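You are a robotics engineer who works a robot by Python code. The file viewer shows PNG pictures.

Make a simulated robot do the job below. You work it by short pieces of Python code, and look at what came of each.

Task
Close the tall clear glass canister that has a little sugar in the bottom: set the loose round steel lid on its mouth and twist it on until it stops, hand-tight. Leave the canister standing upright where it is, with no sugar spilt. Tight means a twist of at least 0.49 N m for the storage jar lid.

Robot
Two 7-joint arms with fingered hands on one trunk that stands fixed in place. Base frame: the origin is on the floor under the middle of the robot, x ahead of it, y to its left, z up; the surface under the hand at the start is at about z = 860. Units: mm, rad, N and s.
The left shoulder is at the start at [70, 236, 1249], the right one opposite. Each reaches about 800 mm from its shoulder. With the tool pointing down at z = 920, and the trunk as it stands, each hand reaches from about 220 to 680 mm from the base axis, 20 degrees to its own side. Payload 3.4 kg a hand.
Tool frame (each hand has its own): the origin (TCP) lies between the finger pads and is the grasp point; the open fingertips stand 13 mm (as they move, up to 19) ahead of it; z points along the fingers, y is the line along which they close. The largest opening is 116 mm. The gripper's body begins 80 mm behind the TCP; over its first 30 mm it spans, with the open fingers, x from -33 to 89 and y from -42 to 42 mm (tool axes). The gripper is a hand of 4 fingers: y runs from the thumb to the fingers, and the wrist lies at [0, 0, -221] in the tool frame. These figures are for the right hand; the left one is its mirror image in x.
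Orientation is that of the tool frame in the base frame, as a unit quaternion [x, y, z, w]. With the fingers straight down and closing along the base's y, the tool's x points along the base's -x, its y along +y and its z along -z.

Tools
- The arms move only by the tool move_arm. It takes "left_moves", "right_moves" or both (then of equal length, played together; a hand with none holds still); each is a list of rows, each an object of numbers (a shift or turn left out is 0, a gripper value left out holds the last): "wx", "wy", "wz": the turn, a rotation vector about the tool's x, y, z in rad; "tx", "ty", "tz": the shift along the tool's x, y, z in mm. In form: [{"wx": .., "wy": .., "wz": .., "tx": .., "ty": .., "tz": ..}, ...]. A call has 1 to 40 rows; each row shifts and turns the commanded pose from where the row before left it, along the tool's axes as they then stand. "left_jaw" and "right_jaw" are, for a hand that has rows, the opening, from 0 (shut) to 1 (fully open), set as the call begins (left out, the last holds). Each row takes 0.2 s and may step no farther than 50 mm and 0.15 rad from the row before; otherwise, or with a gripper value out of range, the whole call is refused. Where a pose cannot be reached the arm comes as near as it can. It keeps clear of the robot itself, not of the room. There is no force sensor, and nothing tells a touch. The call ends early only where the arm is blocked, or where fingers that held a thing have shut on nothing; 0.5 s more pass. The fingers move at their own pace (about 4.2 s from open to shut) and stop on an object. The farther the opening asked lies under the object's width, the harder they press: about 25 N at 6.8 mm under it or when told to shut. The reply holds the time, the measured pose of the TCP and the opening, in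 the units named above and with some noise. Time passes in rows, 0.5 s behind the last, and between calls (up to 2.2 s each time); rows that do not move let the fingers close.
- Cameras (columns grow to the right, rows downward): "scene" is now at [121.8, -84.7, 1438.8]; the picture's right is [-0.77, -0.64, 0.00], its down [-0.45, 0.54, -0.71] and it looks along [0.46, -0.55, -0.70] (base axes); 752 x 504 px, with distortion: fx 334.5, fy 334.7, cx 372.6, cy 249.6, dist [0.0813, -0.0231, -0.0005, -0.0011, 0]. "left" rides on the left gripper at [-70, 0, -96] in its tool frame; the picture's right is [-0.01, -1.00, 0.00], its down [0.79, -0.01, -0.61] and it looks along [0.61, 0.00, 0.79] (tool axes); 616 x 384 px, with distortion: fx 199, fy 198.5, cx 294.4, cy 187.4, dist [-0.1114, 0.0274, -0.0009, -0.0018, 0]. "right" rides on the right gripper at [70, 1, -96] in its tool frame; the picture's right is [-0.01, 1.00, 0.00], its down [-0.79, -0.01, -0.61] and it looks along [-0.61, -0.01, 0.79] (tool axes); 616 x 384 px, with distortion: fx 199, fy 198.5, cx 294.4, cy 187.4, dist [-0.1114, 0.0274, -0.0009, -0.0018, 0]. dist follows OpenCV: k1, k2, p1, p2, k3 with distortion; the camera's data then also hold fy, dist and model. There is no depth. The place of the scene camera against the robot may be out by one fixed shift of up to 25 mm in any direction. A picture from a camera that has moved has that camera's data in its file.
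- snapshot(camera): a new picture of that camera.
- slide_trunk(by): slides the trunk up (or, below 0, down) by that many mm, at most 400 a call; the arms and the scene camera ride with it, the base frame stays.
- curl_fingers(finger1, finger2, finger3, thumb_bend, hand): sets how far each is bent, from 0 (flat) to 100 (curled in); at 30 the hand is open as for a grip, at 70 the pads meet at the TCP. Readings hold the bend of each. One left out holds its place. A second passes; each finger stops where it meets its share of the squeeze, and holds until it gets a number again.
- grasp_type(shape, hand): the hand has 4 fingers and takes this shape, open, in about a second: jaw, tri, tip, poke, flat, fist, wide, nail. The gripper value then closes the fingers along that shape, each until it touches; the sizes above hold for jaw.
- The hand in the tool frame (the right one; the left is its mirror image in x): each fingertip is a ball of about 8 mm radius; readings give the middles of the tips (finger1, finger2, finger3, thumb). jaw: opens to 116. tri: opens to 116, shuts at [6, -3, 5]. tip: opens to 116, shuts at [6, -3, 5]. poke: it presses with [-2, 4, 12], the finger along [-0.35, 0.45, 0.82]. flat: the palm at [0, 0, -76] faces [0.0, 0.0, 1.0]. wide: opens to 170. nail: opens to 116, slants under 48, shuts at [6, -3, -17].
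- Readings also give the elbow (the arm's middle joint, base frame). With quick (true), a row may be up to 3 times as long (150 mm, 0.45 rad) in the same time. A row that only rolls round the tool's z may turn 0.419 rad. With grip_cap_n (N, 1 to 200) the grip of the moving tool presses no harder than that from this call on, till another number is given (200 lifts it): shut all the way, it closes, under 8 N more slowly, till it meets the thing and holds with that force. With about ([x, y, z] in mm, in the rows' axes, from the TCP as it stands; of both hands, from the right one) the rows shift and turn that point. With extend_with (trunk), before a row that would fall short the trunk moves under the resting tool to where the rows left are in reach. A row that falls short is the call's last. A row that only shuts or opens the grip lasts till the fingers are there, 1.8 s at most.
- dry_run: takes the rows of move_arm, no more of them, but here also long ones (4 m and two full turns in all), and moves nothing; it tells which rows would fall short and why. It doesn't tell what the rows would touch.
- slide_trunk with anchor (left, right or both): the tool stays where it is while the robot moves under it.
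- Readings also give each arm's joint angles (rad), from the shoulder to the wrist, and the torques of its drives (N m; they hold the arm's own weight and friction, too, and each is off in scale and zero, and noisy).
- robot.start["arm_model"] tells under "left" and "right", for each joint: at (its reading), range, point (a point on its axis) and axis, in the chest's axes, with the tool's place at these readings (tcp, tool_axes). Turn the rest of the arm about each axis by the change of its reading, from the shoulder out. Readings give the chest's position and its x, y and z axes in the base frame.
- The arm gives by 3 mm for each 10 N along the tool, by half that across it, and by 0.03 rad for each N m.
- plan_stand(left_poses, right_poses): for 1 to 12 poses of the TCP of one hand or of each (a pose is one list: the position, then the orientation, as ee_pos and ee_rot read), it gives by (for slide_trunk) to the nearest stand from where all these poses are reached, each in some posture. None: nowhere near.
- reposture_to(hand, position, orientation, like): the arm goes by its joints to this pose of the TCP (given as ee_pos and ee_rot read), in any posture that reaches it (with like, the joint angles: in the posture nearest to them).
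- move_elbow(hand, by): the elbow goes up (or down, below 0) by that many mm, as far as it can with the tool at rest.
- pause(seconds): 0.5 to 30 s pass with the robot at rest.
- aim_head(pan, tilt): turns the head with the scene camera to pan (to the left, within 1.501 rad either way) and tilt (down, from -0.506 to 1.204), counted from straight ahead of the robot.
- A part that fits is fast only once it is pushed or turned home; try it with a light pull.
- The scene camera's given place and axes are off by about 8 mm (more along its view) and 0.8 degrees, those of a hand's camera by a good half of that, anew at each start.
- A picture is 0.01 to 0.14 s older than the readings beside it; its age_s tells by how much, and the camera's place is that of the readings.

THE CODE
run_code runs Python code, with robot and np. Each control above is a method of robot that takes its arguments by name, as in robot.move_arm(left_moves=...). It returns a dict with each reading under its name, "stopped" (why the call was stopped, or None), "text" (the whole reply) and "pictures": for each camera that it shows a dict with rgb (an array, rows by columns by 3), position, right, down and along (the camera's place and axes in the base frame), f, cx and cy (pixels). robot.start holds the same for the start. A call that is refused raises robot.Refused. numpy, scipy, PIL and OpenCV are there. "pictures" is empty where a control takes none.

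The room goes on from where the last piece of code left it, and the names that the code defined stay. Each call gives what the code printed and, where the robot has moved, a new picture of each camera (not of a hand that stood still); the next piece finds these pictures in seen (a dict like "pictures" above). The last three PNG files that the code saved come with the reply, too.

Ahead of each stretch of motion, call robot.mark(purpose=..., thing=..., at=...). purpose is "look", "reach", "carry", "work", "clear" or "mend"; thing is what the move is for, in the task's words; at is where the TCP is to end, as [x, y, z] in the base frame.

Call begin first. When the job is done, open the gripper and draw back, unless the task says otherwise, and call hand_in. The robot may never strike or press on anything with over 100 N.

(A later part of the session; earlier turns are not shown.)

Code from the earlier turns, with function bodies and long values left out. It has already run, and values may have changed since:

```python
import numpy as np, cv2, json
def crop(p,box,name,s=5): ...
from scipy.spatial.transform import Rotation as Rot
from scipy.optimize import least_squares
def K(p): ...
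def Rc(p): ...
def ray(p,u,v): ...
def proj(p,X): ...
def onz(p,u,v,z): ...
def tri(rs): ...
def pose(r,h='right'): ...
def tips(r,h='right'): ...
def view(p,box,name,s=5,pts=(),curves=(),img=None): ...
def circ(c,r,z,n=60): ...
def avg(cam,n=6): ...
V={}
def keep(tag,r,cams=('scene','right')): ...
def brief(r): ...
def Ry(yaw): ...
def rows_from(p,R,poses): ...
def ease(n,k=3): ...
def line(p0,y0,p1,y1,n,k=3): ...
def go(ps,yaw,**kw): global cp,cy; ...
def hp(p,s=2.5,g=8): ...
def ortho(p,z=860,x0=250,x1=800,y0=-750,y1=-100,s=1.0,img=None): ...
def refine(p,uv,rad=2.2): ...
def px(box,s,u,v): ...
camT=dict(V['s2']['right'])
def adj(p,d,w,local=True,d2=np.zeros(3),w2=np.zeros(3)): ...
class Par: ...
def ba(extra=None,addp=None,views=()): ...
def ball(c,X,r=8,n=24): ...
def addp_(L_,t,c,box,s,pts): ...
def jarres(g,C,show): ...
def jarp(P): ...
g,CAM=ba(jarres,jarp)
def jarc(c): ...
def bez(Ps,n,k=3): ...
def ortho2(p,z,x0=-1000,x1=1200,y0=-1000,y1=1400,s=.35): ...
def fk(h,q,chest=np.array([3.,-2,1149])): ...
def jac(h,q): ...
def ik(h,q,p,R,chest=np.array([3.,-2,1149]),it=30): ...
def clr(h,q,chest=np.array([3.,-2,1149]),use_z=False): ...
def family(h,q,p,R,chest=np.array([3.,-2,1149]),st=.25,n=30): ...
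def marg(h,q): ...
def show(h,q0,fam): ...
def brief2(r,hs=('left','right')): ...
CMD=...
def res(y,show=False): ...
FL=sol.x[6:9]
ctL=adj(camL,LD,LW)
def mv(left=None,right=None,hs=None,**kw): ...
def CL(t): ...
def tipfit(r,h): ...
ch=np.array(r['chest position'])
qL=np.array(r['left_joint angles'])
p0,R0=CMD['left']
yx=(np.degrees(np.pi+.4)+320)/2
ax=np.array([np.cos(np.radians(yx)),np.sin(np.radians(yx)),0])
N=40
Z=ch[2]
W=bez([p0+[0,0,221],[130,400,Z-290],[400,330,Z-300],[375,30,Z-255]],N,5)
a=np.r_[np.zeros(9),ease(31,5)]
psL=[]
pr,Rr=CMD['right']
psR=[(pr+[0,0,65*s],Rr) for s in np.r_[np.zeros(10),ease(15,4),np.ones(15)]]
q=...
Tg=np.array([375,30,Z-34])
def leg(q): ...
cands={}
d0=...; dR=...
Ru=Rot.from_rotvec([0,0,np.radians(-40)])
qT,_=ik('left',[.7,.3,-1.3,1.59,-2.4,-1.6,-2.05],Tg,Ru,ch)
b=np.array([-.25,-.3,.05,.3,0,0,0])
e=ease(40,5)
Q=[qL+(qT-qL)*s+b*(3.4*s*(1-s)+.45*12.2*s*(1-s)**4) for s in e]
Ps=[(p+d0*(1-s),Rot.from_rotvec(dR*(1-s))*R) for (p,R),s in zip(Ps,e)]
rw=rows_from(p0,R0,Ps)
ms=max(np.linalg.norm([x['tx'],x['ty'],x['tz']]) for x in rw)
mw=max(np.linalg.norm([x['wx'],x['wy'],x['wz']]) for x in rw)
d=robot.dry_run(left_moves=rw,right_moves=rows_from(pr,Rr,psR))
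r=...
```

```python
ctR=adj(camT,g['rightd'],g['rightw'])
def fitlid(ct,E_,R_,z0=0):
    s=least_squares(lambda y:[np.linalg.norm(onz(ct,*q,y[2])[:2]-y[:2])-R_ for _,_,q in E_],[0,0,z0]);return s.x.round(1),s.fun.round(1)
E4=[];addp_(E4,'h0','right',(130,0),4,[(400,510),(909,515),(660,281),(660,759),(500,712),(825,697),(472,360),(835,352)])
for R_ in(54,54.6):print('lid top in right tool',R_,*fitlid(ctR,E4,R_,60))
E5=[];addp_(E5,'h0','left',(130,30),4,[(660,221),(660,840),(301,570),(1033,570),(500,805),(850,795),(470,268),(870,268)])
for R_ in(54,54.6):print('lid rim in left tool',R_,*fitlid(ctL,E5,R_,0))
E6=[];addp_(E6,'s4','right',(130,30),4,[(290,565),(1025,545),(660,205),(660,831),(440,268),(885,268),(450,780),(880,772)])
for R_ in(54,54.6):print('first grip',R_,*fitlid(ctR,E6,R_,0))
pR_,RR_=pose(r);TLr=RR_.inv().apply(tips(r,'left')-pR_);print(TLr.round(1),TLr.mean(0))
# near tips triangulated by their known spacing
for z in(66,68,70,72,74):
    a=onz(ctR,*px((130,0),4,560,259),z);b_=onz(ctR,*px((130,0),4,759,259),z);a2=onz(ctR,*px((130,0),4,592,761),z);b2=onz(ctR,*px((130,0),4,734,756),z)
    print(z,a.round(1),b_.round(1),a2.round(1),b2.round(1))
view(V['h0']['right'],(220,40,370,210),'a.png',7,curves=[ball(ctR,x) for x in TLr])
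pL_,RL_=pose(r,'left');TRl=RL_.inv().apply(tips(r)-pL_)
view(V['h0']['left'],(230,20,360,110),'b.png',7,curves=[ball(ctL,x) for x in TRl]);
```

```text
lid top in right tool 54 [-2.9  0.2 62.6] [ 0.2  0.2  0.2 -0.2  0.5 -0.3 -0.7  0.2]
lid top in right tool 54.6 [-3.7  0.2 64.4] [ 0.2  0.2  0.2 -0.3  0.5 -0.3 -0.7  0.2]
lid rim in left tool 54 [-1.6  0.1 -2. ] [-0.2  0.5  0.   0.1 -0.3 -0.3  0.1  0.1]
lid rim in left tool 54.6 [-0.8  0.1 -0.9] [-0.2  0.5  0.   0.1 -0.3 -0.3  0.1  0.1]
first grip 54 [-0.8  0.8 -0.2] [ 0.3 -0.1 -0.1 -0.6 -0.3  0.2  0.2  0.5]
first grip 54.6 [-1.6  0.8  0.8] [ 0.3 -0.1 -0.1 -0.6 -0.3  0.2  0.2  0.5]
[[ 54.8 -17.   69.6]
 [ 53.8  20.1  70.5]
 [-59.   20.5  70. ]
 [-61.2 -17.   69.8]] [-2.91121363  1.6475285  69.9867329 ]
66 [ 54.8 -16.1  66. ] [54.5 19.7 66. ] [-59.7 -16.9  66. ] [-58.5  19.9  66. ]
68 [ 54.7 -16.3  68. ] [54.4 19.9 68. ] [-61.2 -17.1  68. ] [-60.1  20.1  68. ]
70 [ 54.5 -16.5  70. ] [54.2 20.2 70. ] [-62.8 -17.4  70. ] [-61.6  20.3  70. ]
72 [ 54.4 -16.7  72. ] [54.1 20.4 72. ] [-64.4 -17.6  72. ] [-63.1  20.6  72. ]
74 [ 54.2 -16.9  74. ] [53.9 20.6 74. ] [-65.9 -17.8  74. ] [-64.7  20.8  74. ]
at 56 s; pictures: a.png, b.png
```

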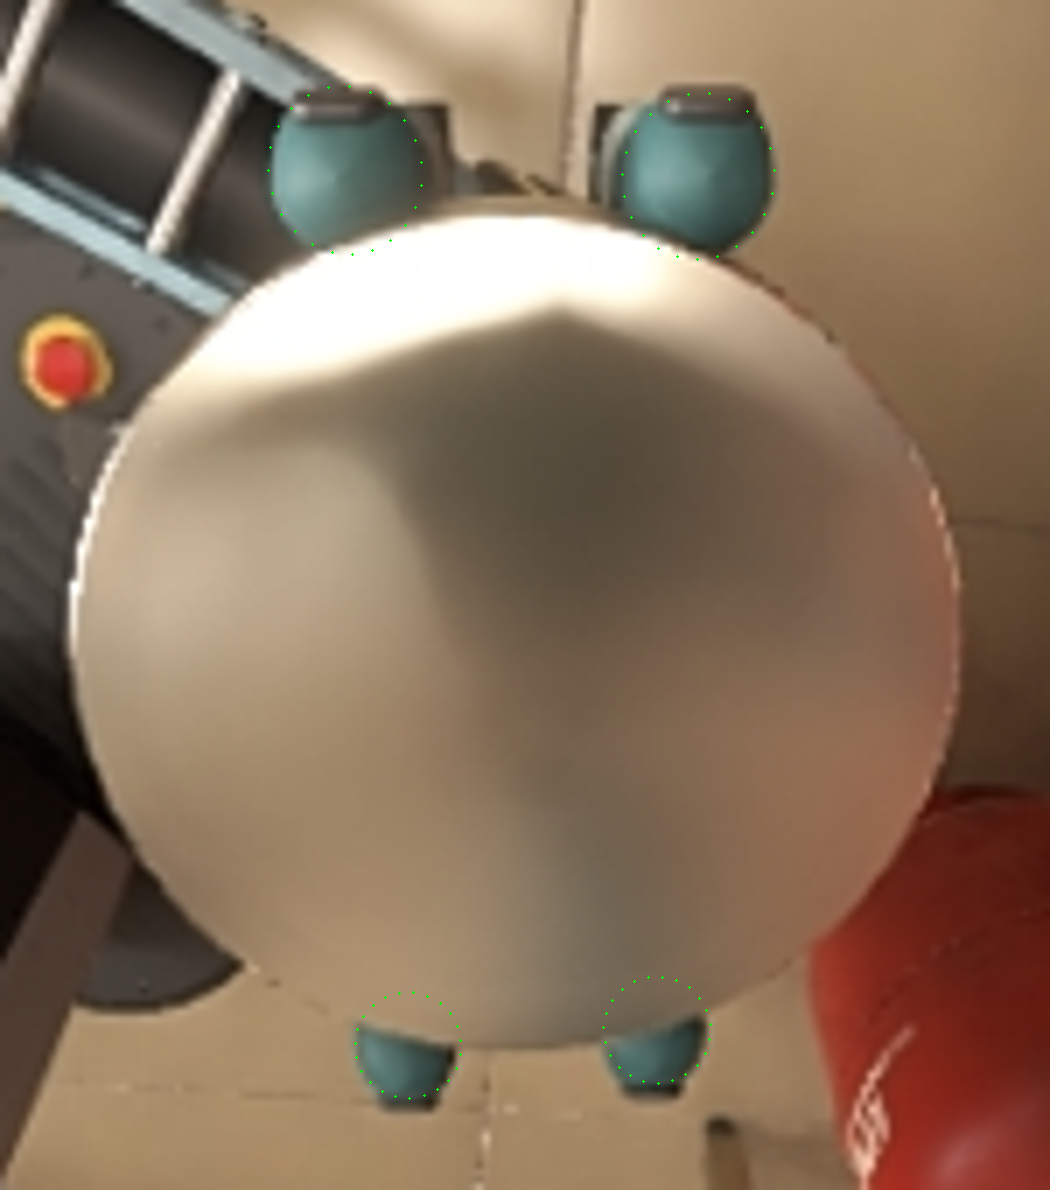

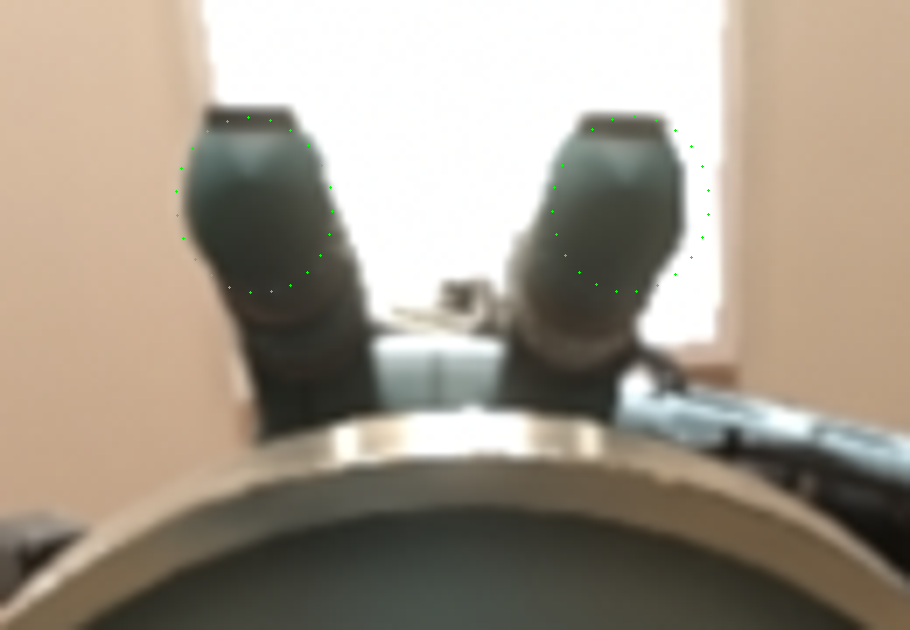

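```python
pr,Rr=CMD['right'];T=pr+Rr.apply([-3,0.4,65])
robot.mark(purpose='mend',thing='round steel lid',at=T.round(1).tolist())
ps=[(np.r_[pr[:2]+(T-pr)[:2]*min(1,s/.5),pr[2]+(T-pr)[2]*s],Rr) for s in [.07,.22,.45,.68,.85,.95,1]]
d=robot.dry_run(right_moves=rows_from(pr,Rr,ps));print(d['text'])
if 'every row' in d['text']:
    r=mv(right=ps,hs=['left','right']);print([k for k in r if 'reach' in k])
    keep('h1',r,('left','right'))
    pR_,RR_=pose(r);TLr=RR_.inv().apply(tips(r,'left')-pR_);print(TLr.mean(0))
    view(V['h1']['right'],(130,30,480,280),'a.png',4,curves=[proj(ctR,circ([0,0],54,-2.4))]+[ball(ctR,x) for x in TLr])
    view(V['h1']['left'],(130,30,480,280),'b.png',4,curves=[proj(ctL,circ([-1.6,.1],54,-2))])
```

```text
every row is in reach
right fingertips at the last pose, as now bent (base frame): [[437.0, 2.0, 880.0], [413.0, -27.0, 880.0], [312.0, 58.0, 879.0], [336.0, 87.0, 879.0]]
t 58.2 stop None chest [2.2, 1.5, 905.4]
left [375.9  28.2 872.4] yaw -0.6979 z [-0.0017  0.007   1.    ] gap 106.6 el [265.1, 302.0, 721.9] clr (135, 263)
   q [0.806, 0.347, -1.487, 1.583, -2.295, -1.745, -2.138] tau [9.9, -1.01, 3.5, 2.75, -0.1, -0.01, 0.06]
   tips [[-18.5, 57.8, 6.6], [18.6, 56.9, 5.7], [19.0, -55.9, 5.8], [-18.5, -58.2, 6.0]] [36.0, 36.0, 37.0, 33.0]
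right [374.9  27.6 884.8] yaw 0.8736 z [-0.001  -0.0027 -1.    ] gap 116.0 el [215.9, -230.8, 1135.7] clr (63, 558)
   q [2.634, 0.075, -2.091, 1.569, -0.487, 1.388, -1.368] tau [8.94, 3.11, 4.65, -4.13, 0.0, -0.51, 0.06]
   tips [[19.1, 66.5, 5.1], [-19.1, 66.1, 5.6], [-19.2, -66.2, 5.0], [19.4, -65.6, 4.7]] [30.0, 30.0, 30.0, 25.0]
[]
[1.29463963 0.49038916 6.37198306]
at 58 s; pictures: scene, right, a.png, b.png
```

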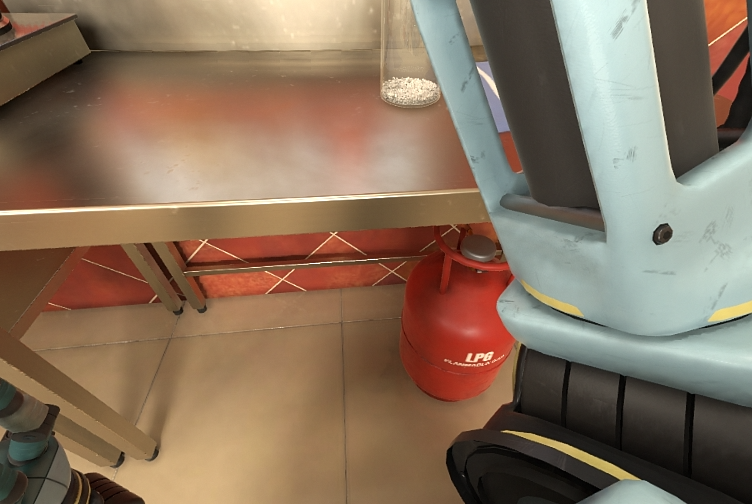

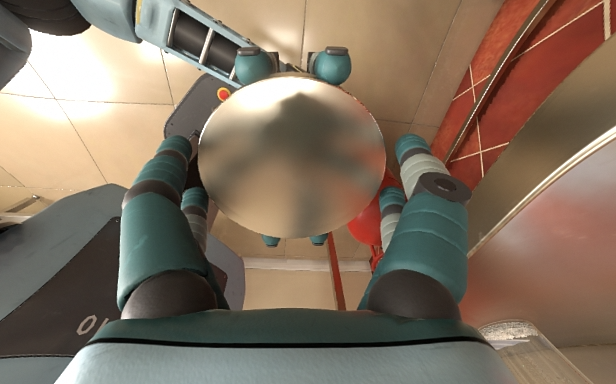

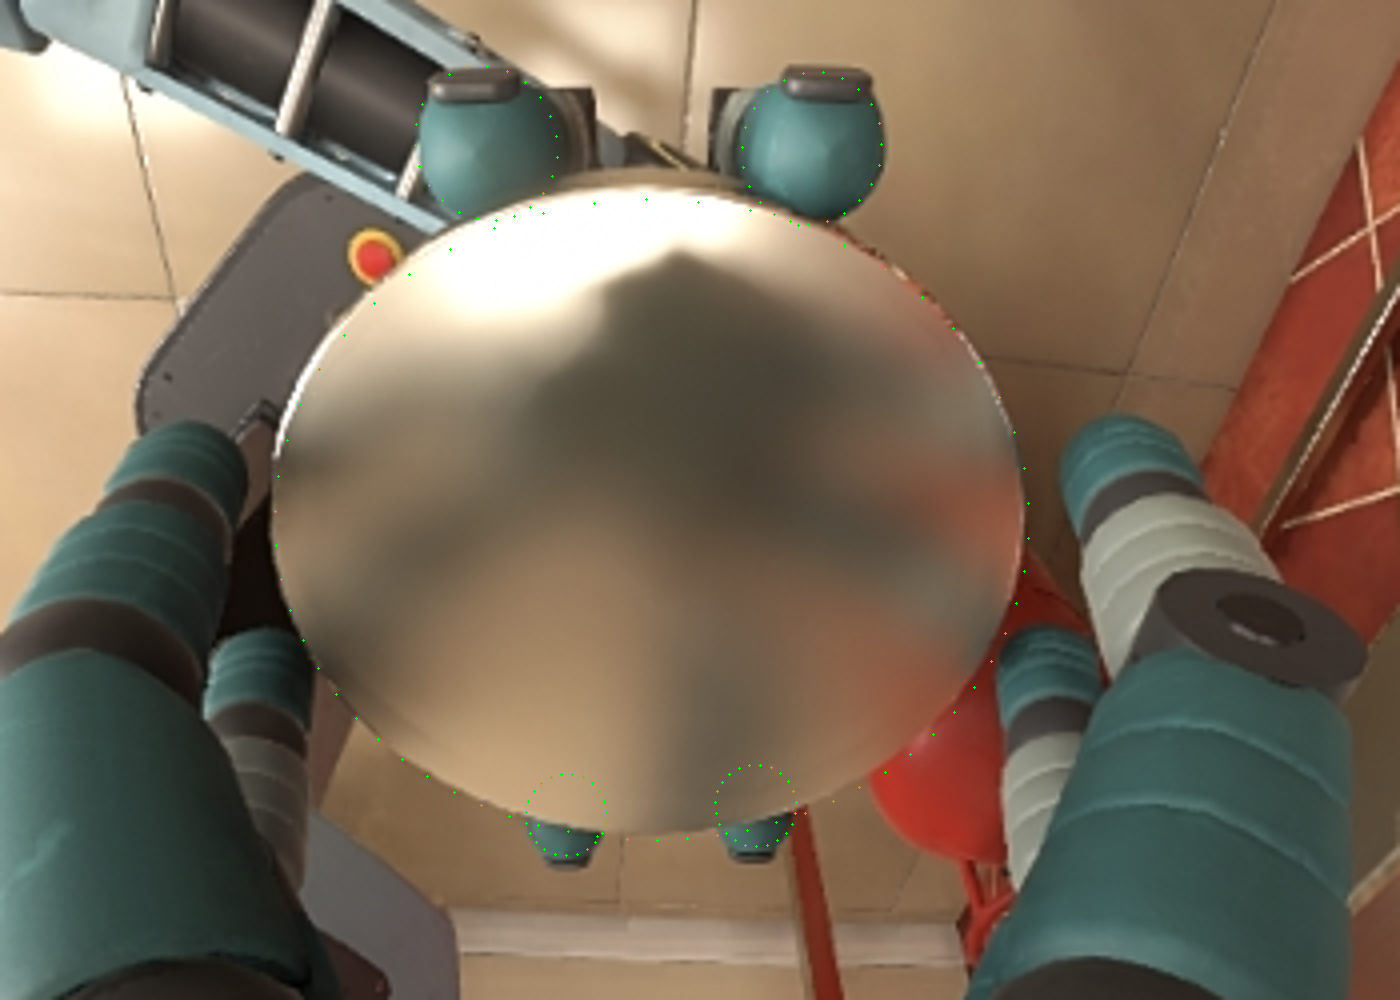

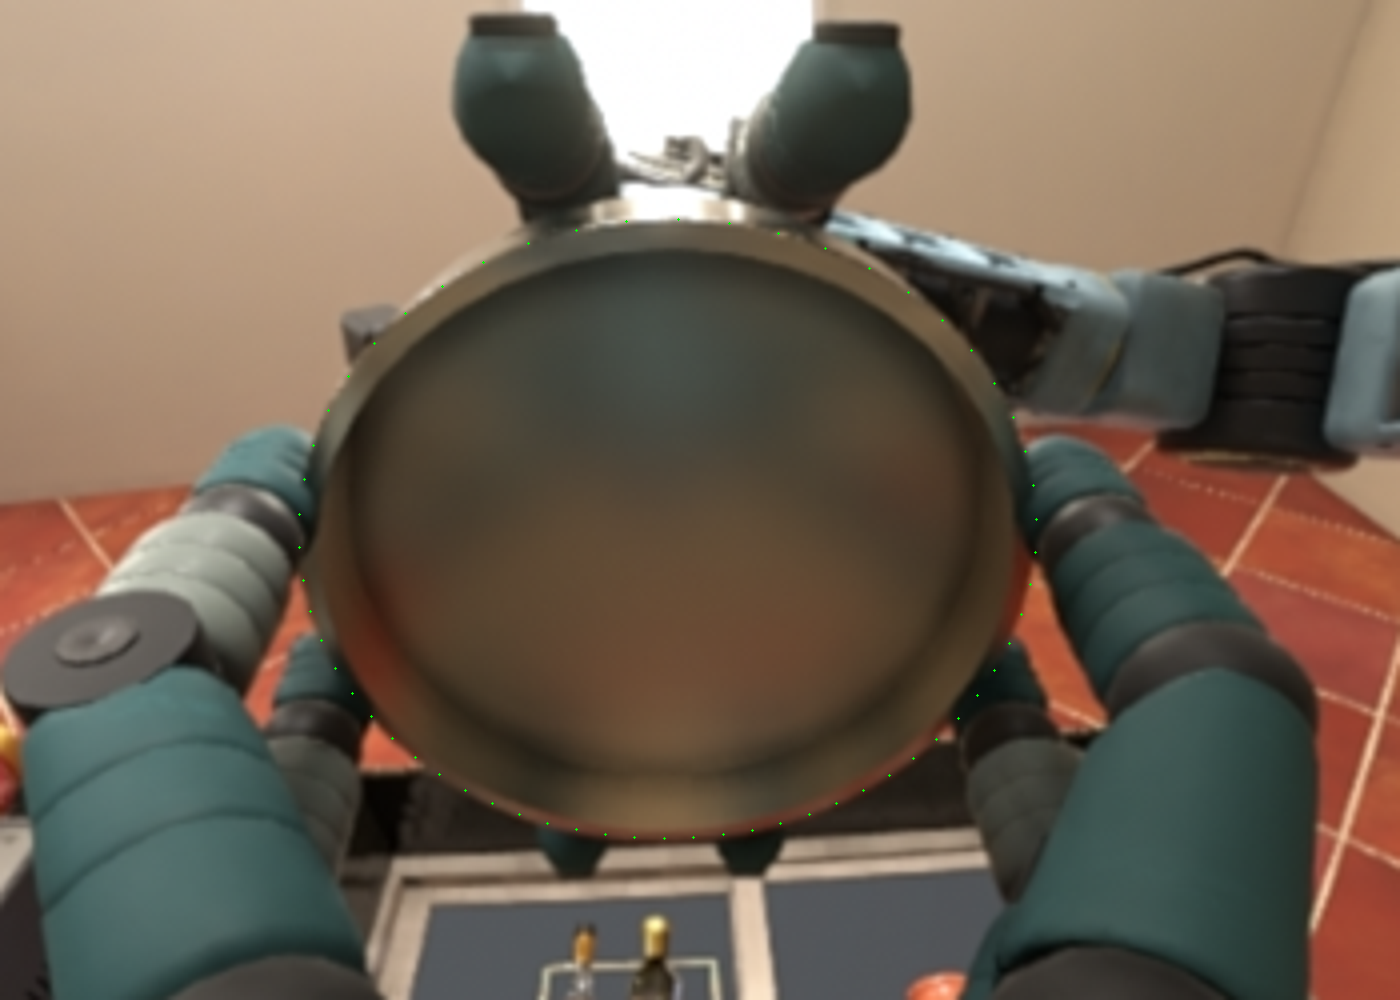

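```python
pr,Rr=CMD['right'];T=pr+Rr.apply([.7,-.3,1.0])
r=mv(right=[(T,Rr)]*3,hs=['left','right'],right_jaw=0.81,grip_cap_n=8)
print(tipfit(r,'right'),tipfit(r,'left'))
keep('h2',r,('left','right'))
pR_,RR_=pose(r);TLr=RR_.inv().apply(tips(r,'left')-pR_);print(TLr.mean(0))
view(V['h2']['right'],(130,30,480,280),'a.png',4,curves=[proj(ctR,circ([0,0],54,-2.4))])
view(V['h2']['left'],(130,30,480,280),'b.png',4,curves=[proj(ctL,circ([-1.6,.1],54,-2))]);
```

```text
t 59.4 stop None chest [2.2, 1.6, 905.4]
left [375.8  28.3 872.3] yaw -0.6979 z [0.0021 0.0056 1.    ] gap 106.6 el [265.1, 302.0, 721.9] clr (135, 263)
   q [0.806, 0.349, -1.487, 1.583, -2.295, -1.745, -2.14] tau [9.47, -0.84, 3.42, 2.91, -0.05, 0.32, 0.07]
   tips [[-18.5, 57.8, 6.6], [18.6, 56.9, 5.7], [19.0, -55.9, 5.8], [-18.5, -58.2, 6.0]] [36.0, 36.0, 37.0, 33.0]
right [375.   29.2 882.5] yaw 0.8736 z [ 0.0017 -0.0036 -1.    ] gap 106.0 el [215.9, -235.2, 1139.3] clr (63, 557)
   q [2.63, 0.072, -2.091, 1.567, -0.489, 1.386, -1.365] tau [9.02, 3.56, 5.0, -4.45, 0.18, -0.52, 0.02]
   tips [[19.5, 57.1, 6.2], [-19.0, 56.9, 4.0], [-19.0, -57.6, 5.5], [19.0, -57.9, 6.1]] [36.0, 36.0, 35.0, 33.0]
(array([ 0.5, -0.3, 60.5]), array([ 0., -0.,  0., -0.])) (array([-2.3,  0.1, 60.2]), array([-0.3,  0.3, -0.3,  0.3]))
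[0.01458971 1.31380612 4.18041737]
at 59 s; pictures: scene, right, a.png, b.png
```

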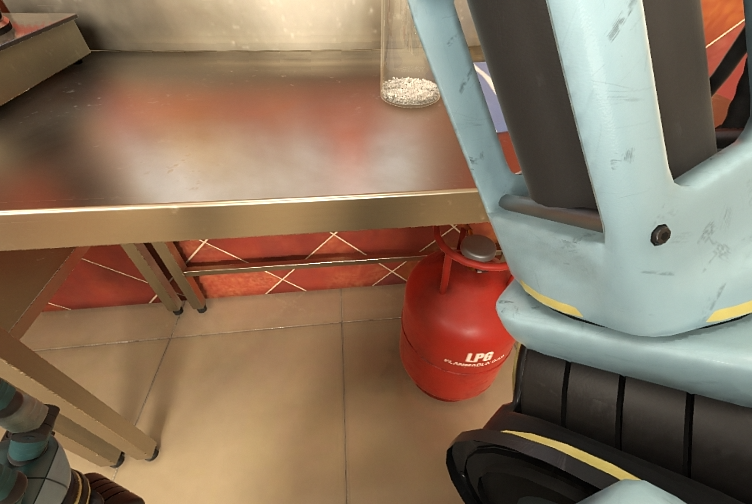

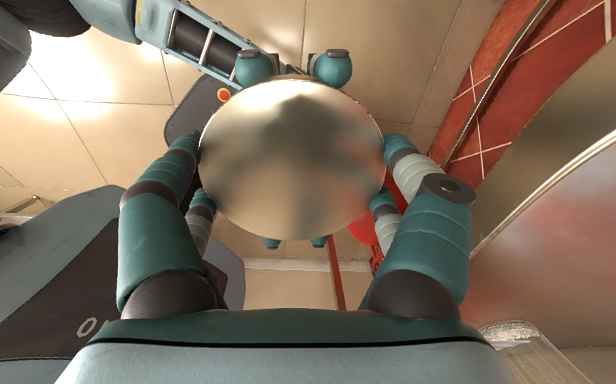

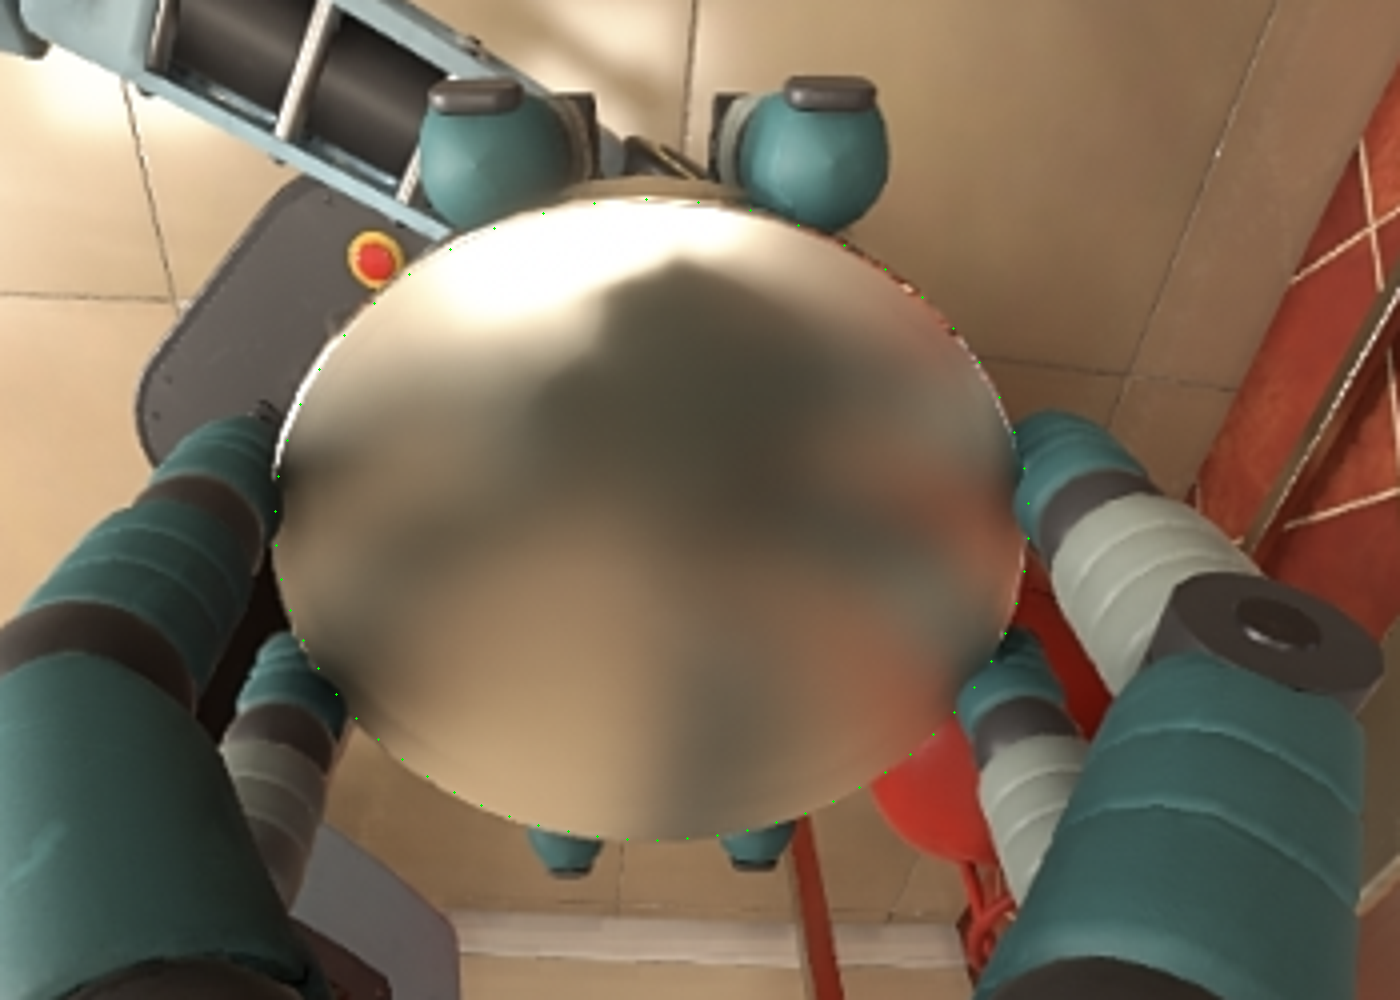

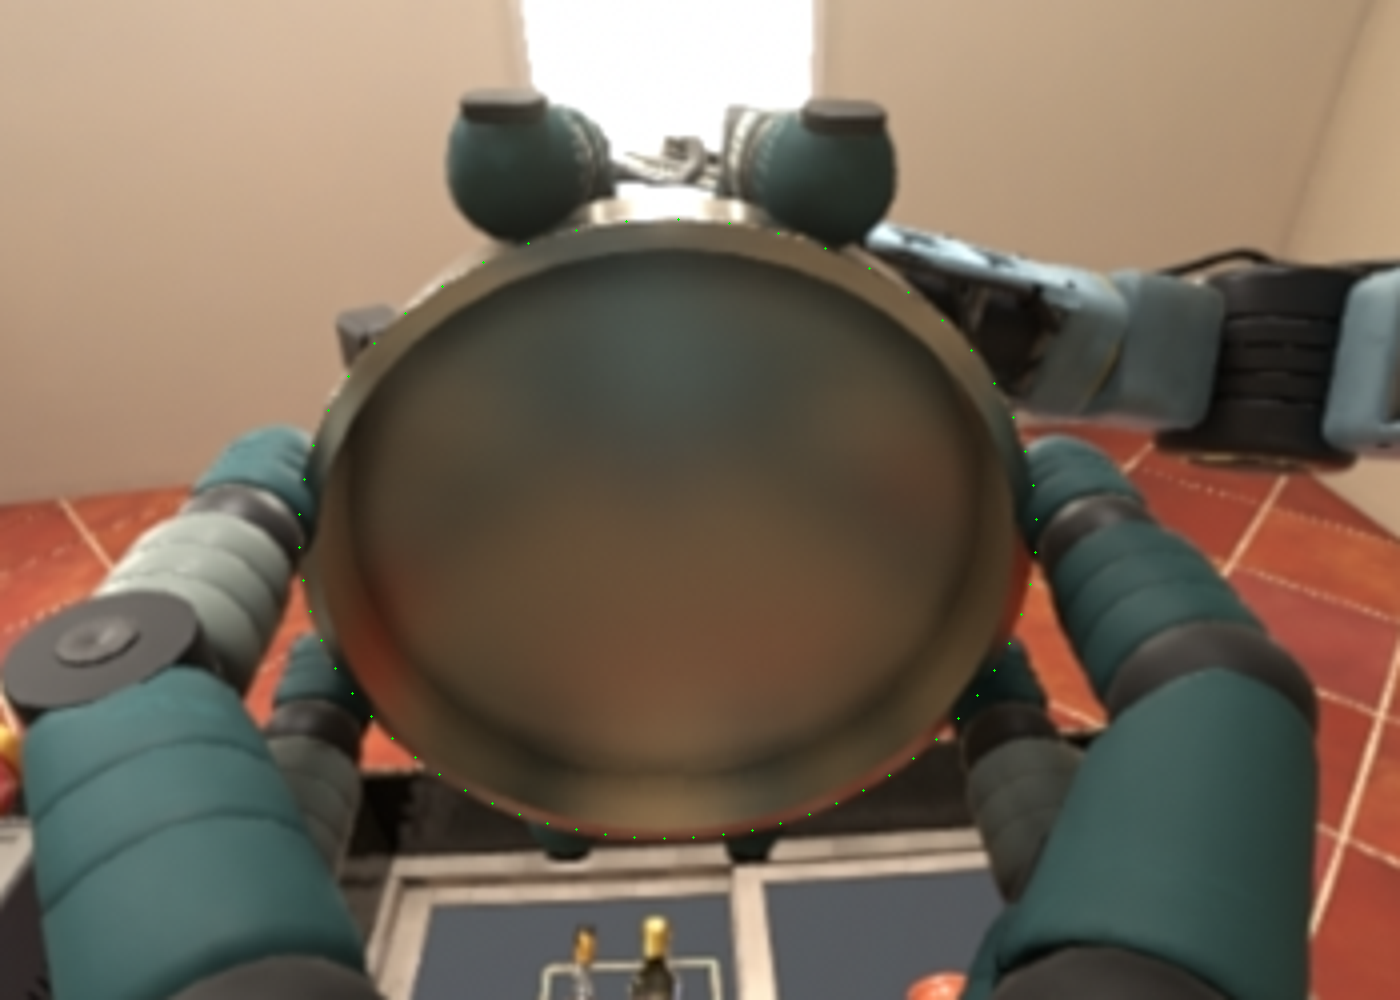

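```python
pl,Rl=CMD['left']
robot.mark(purpose='clear',thing='round steel lid',at=(pl+[0,0,-55]).round().tolist())
r=mv(left=[(pl,Rl)]*3+[(pl+[0,0,-z],Rl) for z in(4,13,27,41,51,55)],hs=['left','right'],left_jaw=1.0);print([k for k in r if 'reach' in k])
print(tipfit(r,'right'))
keep('h3',r,('left','right'))
view(V['h3']['right'],(130,30,480,280),'a.png',4,curves=[proj(ctR,circ([0,0],54,-2.4))])
pR_,RR_=pose(r);pL_,RL_=pose(r,'left');toL=lambda X:RL_.inv().apply(RR_.apply(X)+pR_-pL_)
view(V['h3']['left'],(190,10,400,220),'b.png',5,curves=[proj(ctL,toL(circ([0,0],54,12.5)))]);
```

```text
t 62.3 stop None chest [2.1, 1.5, 905.3]
left [374.   27.4 818.6] yaw -0.7023 z [-5.0e-04  4.4e-03  1.0e+00] gap 116.3 el [254.7, 285.5, 708.4] clr (136, 275)
   q [0.754, 0.288, -1.541, 1.401, -2.332, -1.881, -2.098] tau [9.18, -0.97, 2.69, 2.87, -0.11, -0.05, -0.02]
   tips [[-18.8, 66.6, 5.5], [19.1, 66.2, 5.0], [18.7, -65.8, 5.4], [-17.7, -65.9, 4.9]] [30.0, 30.0, 30.0, 27.0]
right [374.8  29.3 882.4] yaw 0.8736 z [ 0.0017 -0.0036 -1.    ] gap 105.3 el [215.9, -235.2, 1139.3] clr (63, 556)
   q [2.63, 0.072, -2.089, 1.567, -0.487, 1.386, -1.367] tau [8.51, 4.34, 4.68, -4.7, 0.0, -0.43, -0.01]
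   tips [[19.3, 55.9, 6.3], [-18.7, 56.2, 6.3], [-19.0, -57.6, 5.5], [19.0, -57.9, 6.1]] [37.0, 37.0, 36.0, 33.0]
[]
(array([ 0.1, -0.8, 60. ]), array([-0.1,  0.1, -0.1,  0.1]))
at 62 s; pictures: scene, left, a.png, b.png
```

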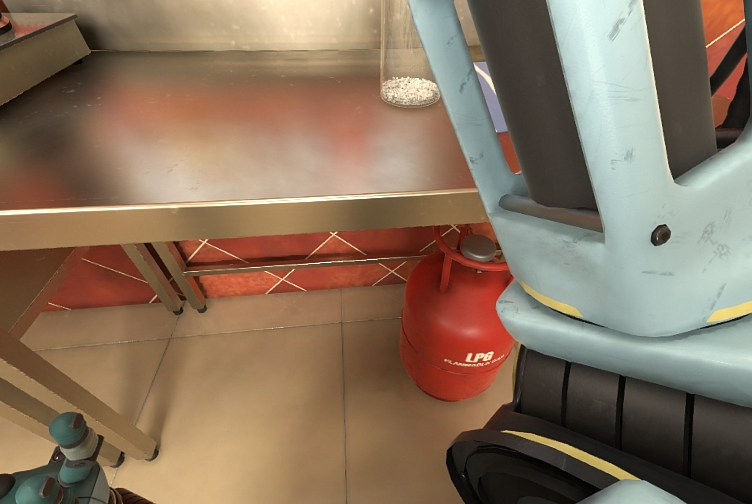

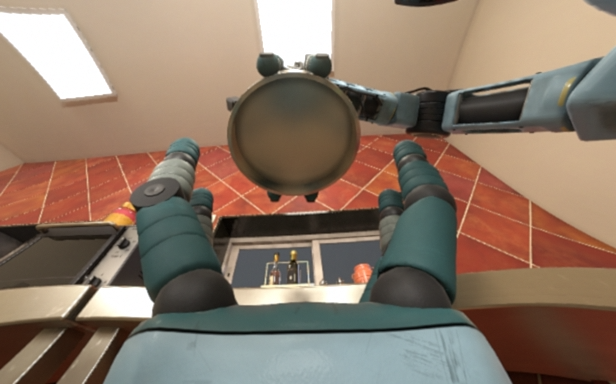

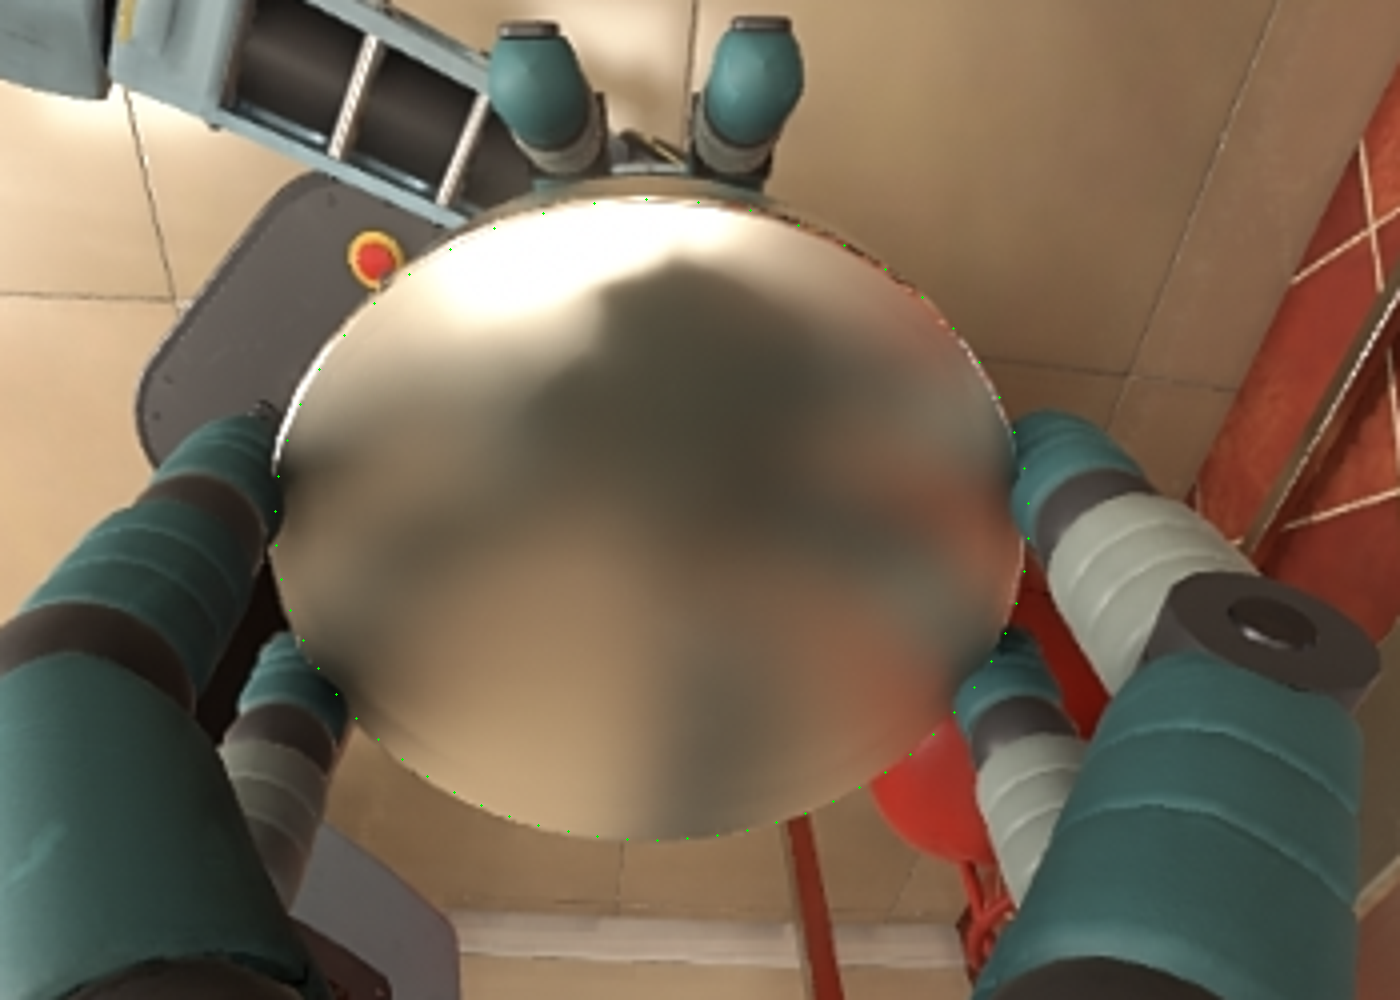

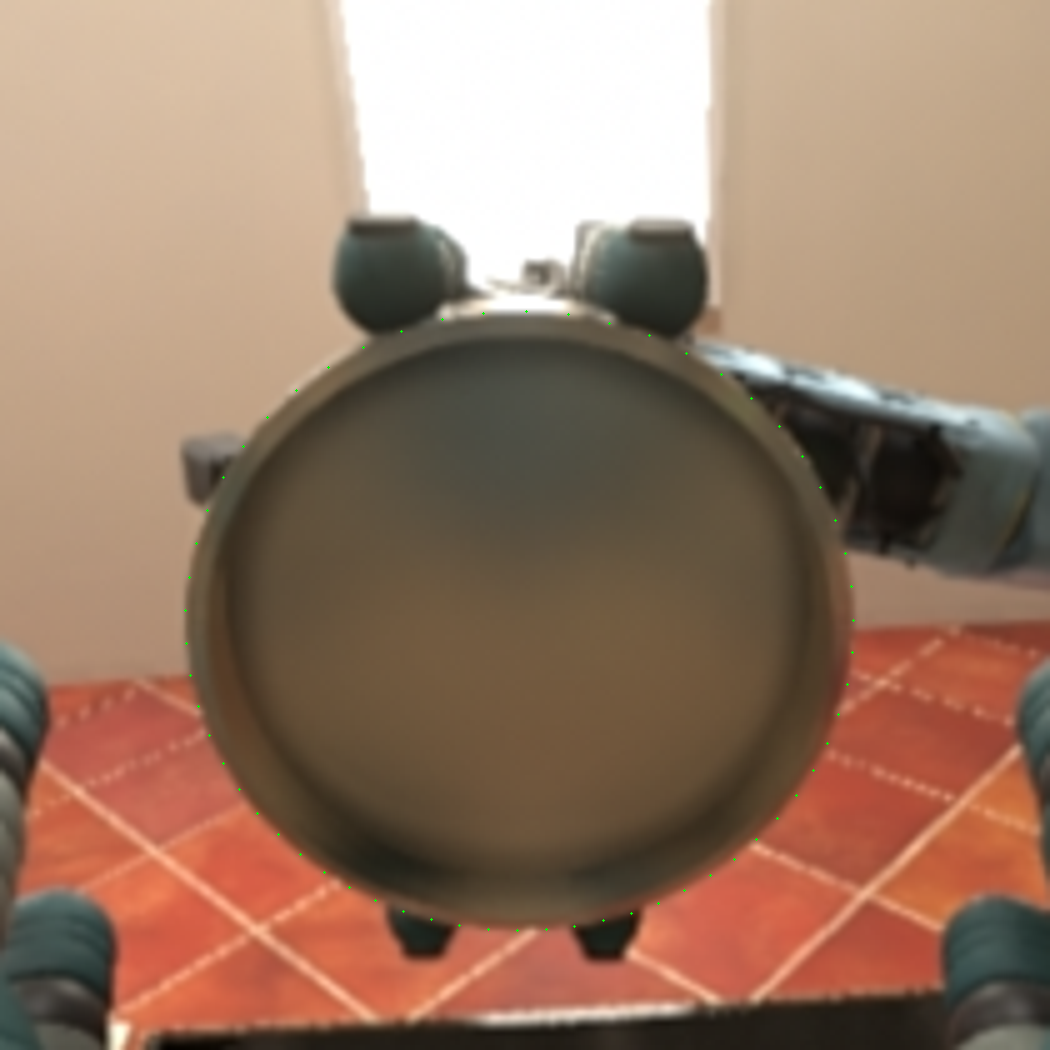

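```python
robot.mark(purpose='carry',thing='round steel lid',at=[455.5,-592.3,1032])
r=robot.slide_trunk(by=244)
for h in CMD: CMD[h]=(CMD[h][0]+[0,0,244],CMD[h][1])
brief2(r,['right']);print(tipfit(r,'right'))
ch=np.array(r['chest position']);qR=np.array(r['right_joint angles']);pr,Rr=CMD['right'];print(pr)
for yd in(50,40,30):
    N=22;P_=bez([pr,[480,-150,1130],[610,-420,1100],[455.5,-592.3,1085]],N,5)
    ps=[(p,Ry(np.radians(50+(yd-50)*s))) for p,s in zip(P_,ease(N,5))]
    q=qR.copy()
    for p,R in ps+[(np.array([455.5,-592.3,1030]),ps[-1][1])]: q,e=ik('right',q,p,R,ch)
    print(yd,q.round(2),fk('right',q,ch)[2][3].round(),robot.dry_run(right_moves=rows_from(pr,Rr,ps))['text'].split('\n')[0])
print(np.array(P_).round())
```

```text
t 65.8 stop None chest [3.3, -0.0, 1149.4]
right [ 376.1   28.8 1126.5] yaw 0.8736 z [-0.001  -0.0027 -1.    ] gap 104.9 el [213.6, -227.4, 1380.4] clr (62, 558)
   q [2.634, 0.07, -2.093, 1.569, -0.483, 1.382, -1.367] tau [9.1, 3.92, 4.58, -4.87, 0.01, -0.35, 0.0]
   tips [[19.3, 55.9, 6.3], [-18.7, 56.2, 6.3], [-19.0, -57.3, 5.9], [18.4, -58.8, 6.0]] [37.0, 37.0, 36.0, 33.0]
(array([ 0.9, -1. , 60.1]), array([-0.3,  0.3, -0.3,  0.3]))
[ 373.59819294   28.17381902 1129.5       ]
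50 [ 2.42  1.13 -2.57  0.99 -1.19  1.6  -2.75] [ 175. -474. 1233.] every row is in reach
40 [ 2.42  1.13 -2.57  0.99 -1.19  1.6  -2.58] [ 175. -474. 1233.] every row is in reach
30 [ 2.42  1.13 -2.57  0.99 -1.19  1.6  -2.4 ] [ 175. -474. 1233.] every row is in reach
[[ 377.   22. 1130.]
 [ 385.    9. 1129.]
 [ 396.  -10. 1129.]
 [ 411.  -37. 1129.]
 [ 428.  -69. 1127.]
 [ 445. -103. 1126.]
 [ 461. -137. 1124.]
 [ 475. -171. 1122.]
 [ 489. -206. 1119.]
 [ 500. -241. 1117.]
 [ 511. -277. 1114.]
 [ 518. -313. 1111.]
 [ 524. -350. 1107.]
 [ 526. -387. 1104.]
 [ 526. -424. 1101.]
 [ 521. -461. 1097.]
 [ 511. -497. 1094.]
 [ 497. -531. 1091.]
 [ 483. -557. 1088.]
 [ 470. -575. 1087.]
 [ 460. -587. 1085.]
 [ 456. -592. 1085.]]
at 66 s; pictures: scene, right, left
```

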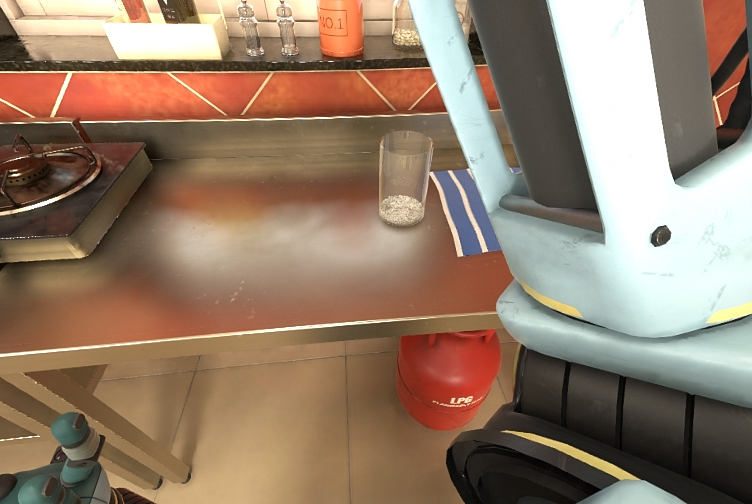

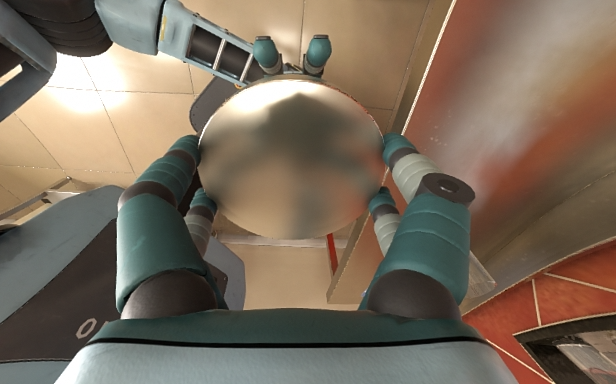

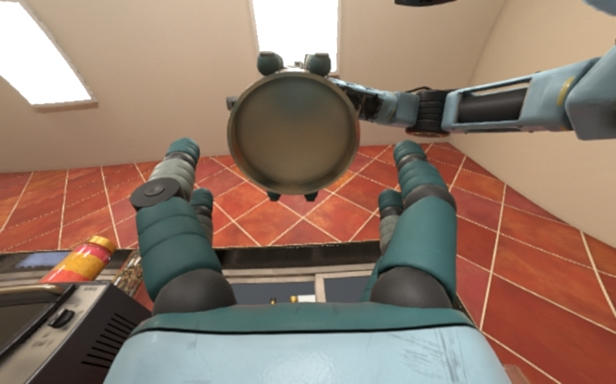

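```python
r=robot.move_elbow(hand='right',by=-65);brief2(r,['right'])
qR=np.array(r['right_joint angles'])
N=21;yJ=np.radians(46);P_=bez([pr,[450,-170,1135],[480,-400,1120],[454.5,-592.8,1088]],N,5)
ps=[(p,Ry(np.radians(50)+(yJ-np.radians(50))*s)) for p,s in zip(P_,ease(N,5))]
d=robot.dry_run(right_moves=rows_from(pr,Rr,ps));print(d['text'])
if 'every row' in d['text']:
    r=mv(right=ps);print([k for k in r if 'reach' in k],r.get("right joints allow a turn about the tool's z of"));print(tipfit(r,'right'))
    keep('j0',r)
    def lidc(c,r,lc=(0,-.5),zt=-2.6):
        p,R=pose(r);return [proj(c,p+R.apply(circ(lc,54,z))) for z in(zt,zt+15)]
    c=CAM('j0','right');view(c,(190,30,400,250),'a.png',6,curves=jarc(c)+[proj(ctR,circ([0,-.5],54,-2.6))])
    c=CAM('j0','scene');view(c,(360,85,455,240),'b.png',8,curves=jarc(c)+lidc(c,r))
```

```text
t 66.9 stop None chest [3.2, -0.4, 1148.6]
right [ 374.    29.9 1127. ] yaw 0.8736 z [ 0.0035 -0.0028 -1.    ] gap 104.9 el [281.3, -259.2, 1319.0] clr (-8, 559)
   q [2.253, 0.195, -1.672, 1.571, -0.909, 1.616, -1.089] tau [9.74, 2.43, 7.18, -3.18, -0.07, -0.32, 0.04]
   tips [[19.3, 55.9, 6.3], [-18.7, 56.2, 6.3], [-19.0, -57.3, 5.9], [18.4, -58.8, 6.0]] [37.0, 37.0, 36.0, 33.0]
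every row is in reach
right fingertips at the last pose, as now bent (base frame): [[509.0, -617.0, 1081.0], [482.0, -644.0, 1081.0], [400.0, -565.0, 1081.0], [426.0, -538.0, 1081.0]]
t 72.6 stop None chest [2.5, -2.0, 1148.4]
right [ 455.9 -591.2 1088.1] yaw 0.7948 z [ 0.0015 -0.0037 -1.    ] gap 105.7 el [186.5, -476.3, 1215.2] clr (-362, 758)
   q [2.162, 1.161, -1.89, 0.894, -1.541, 1.885, -2.669] tau [9.65, -6.4, 6.45, 0.25, 0.03, -0.37, 0.01]
   tips [[19.3, 55.9, 6.3], [-19.5, 55.9, 6.4], [-19.0, -57.3, 5.9], [18.4, -58.8, 6.0]] [37.0, 37.0, 36.0, 33.0]
[] [5.585, -0.175]
(array([ 0.9, -1. , 60.1]), array([-0.3,  0.3, -0.3,  0.3]))
at 73 s; pictures: scene, right, a.png, b.png
```

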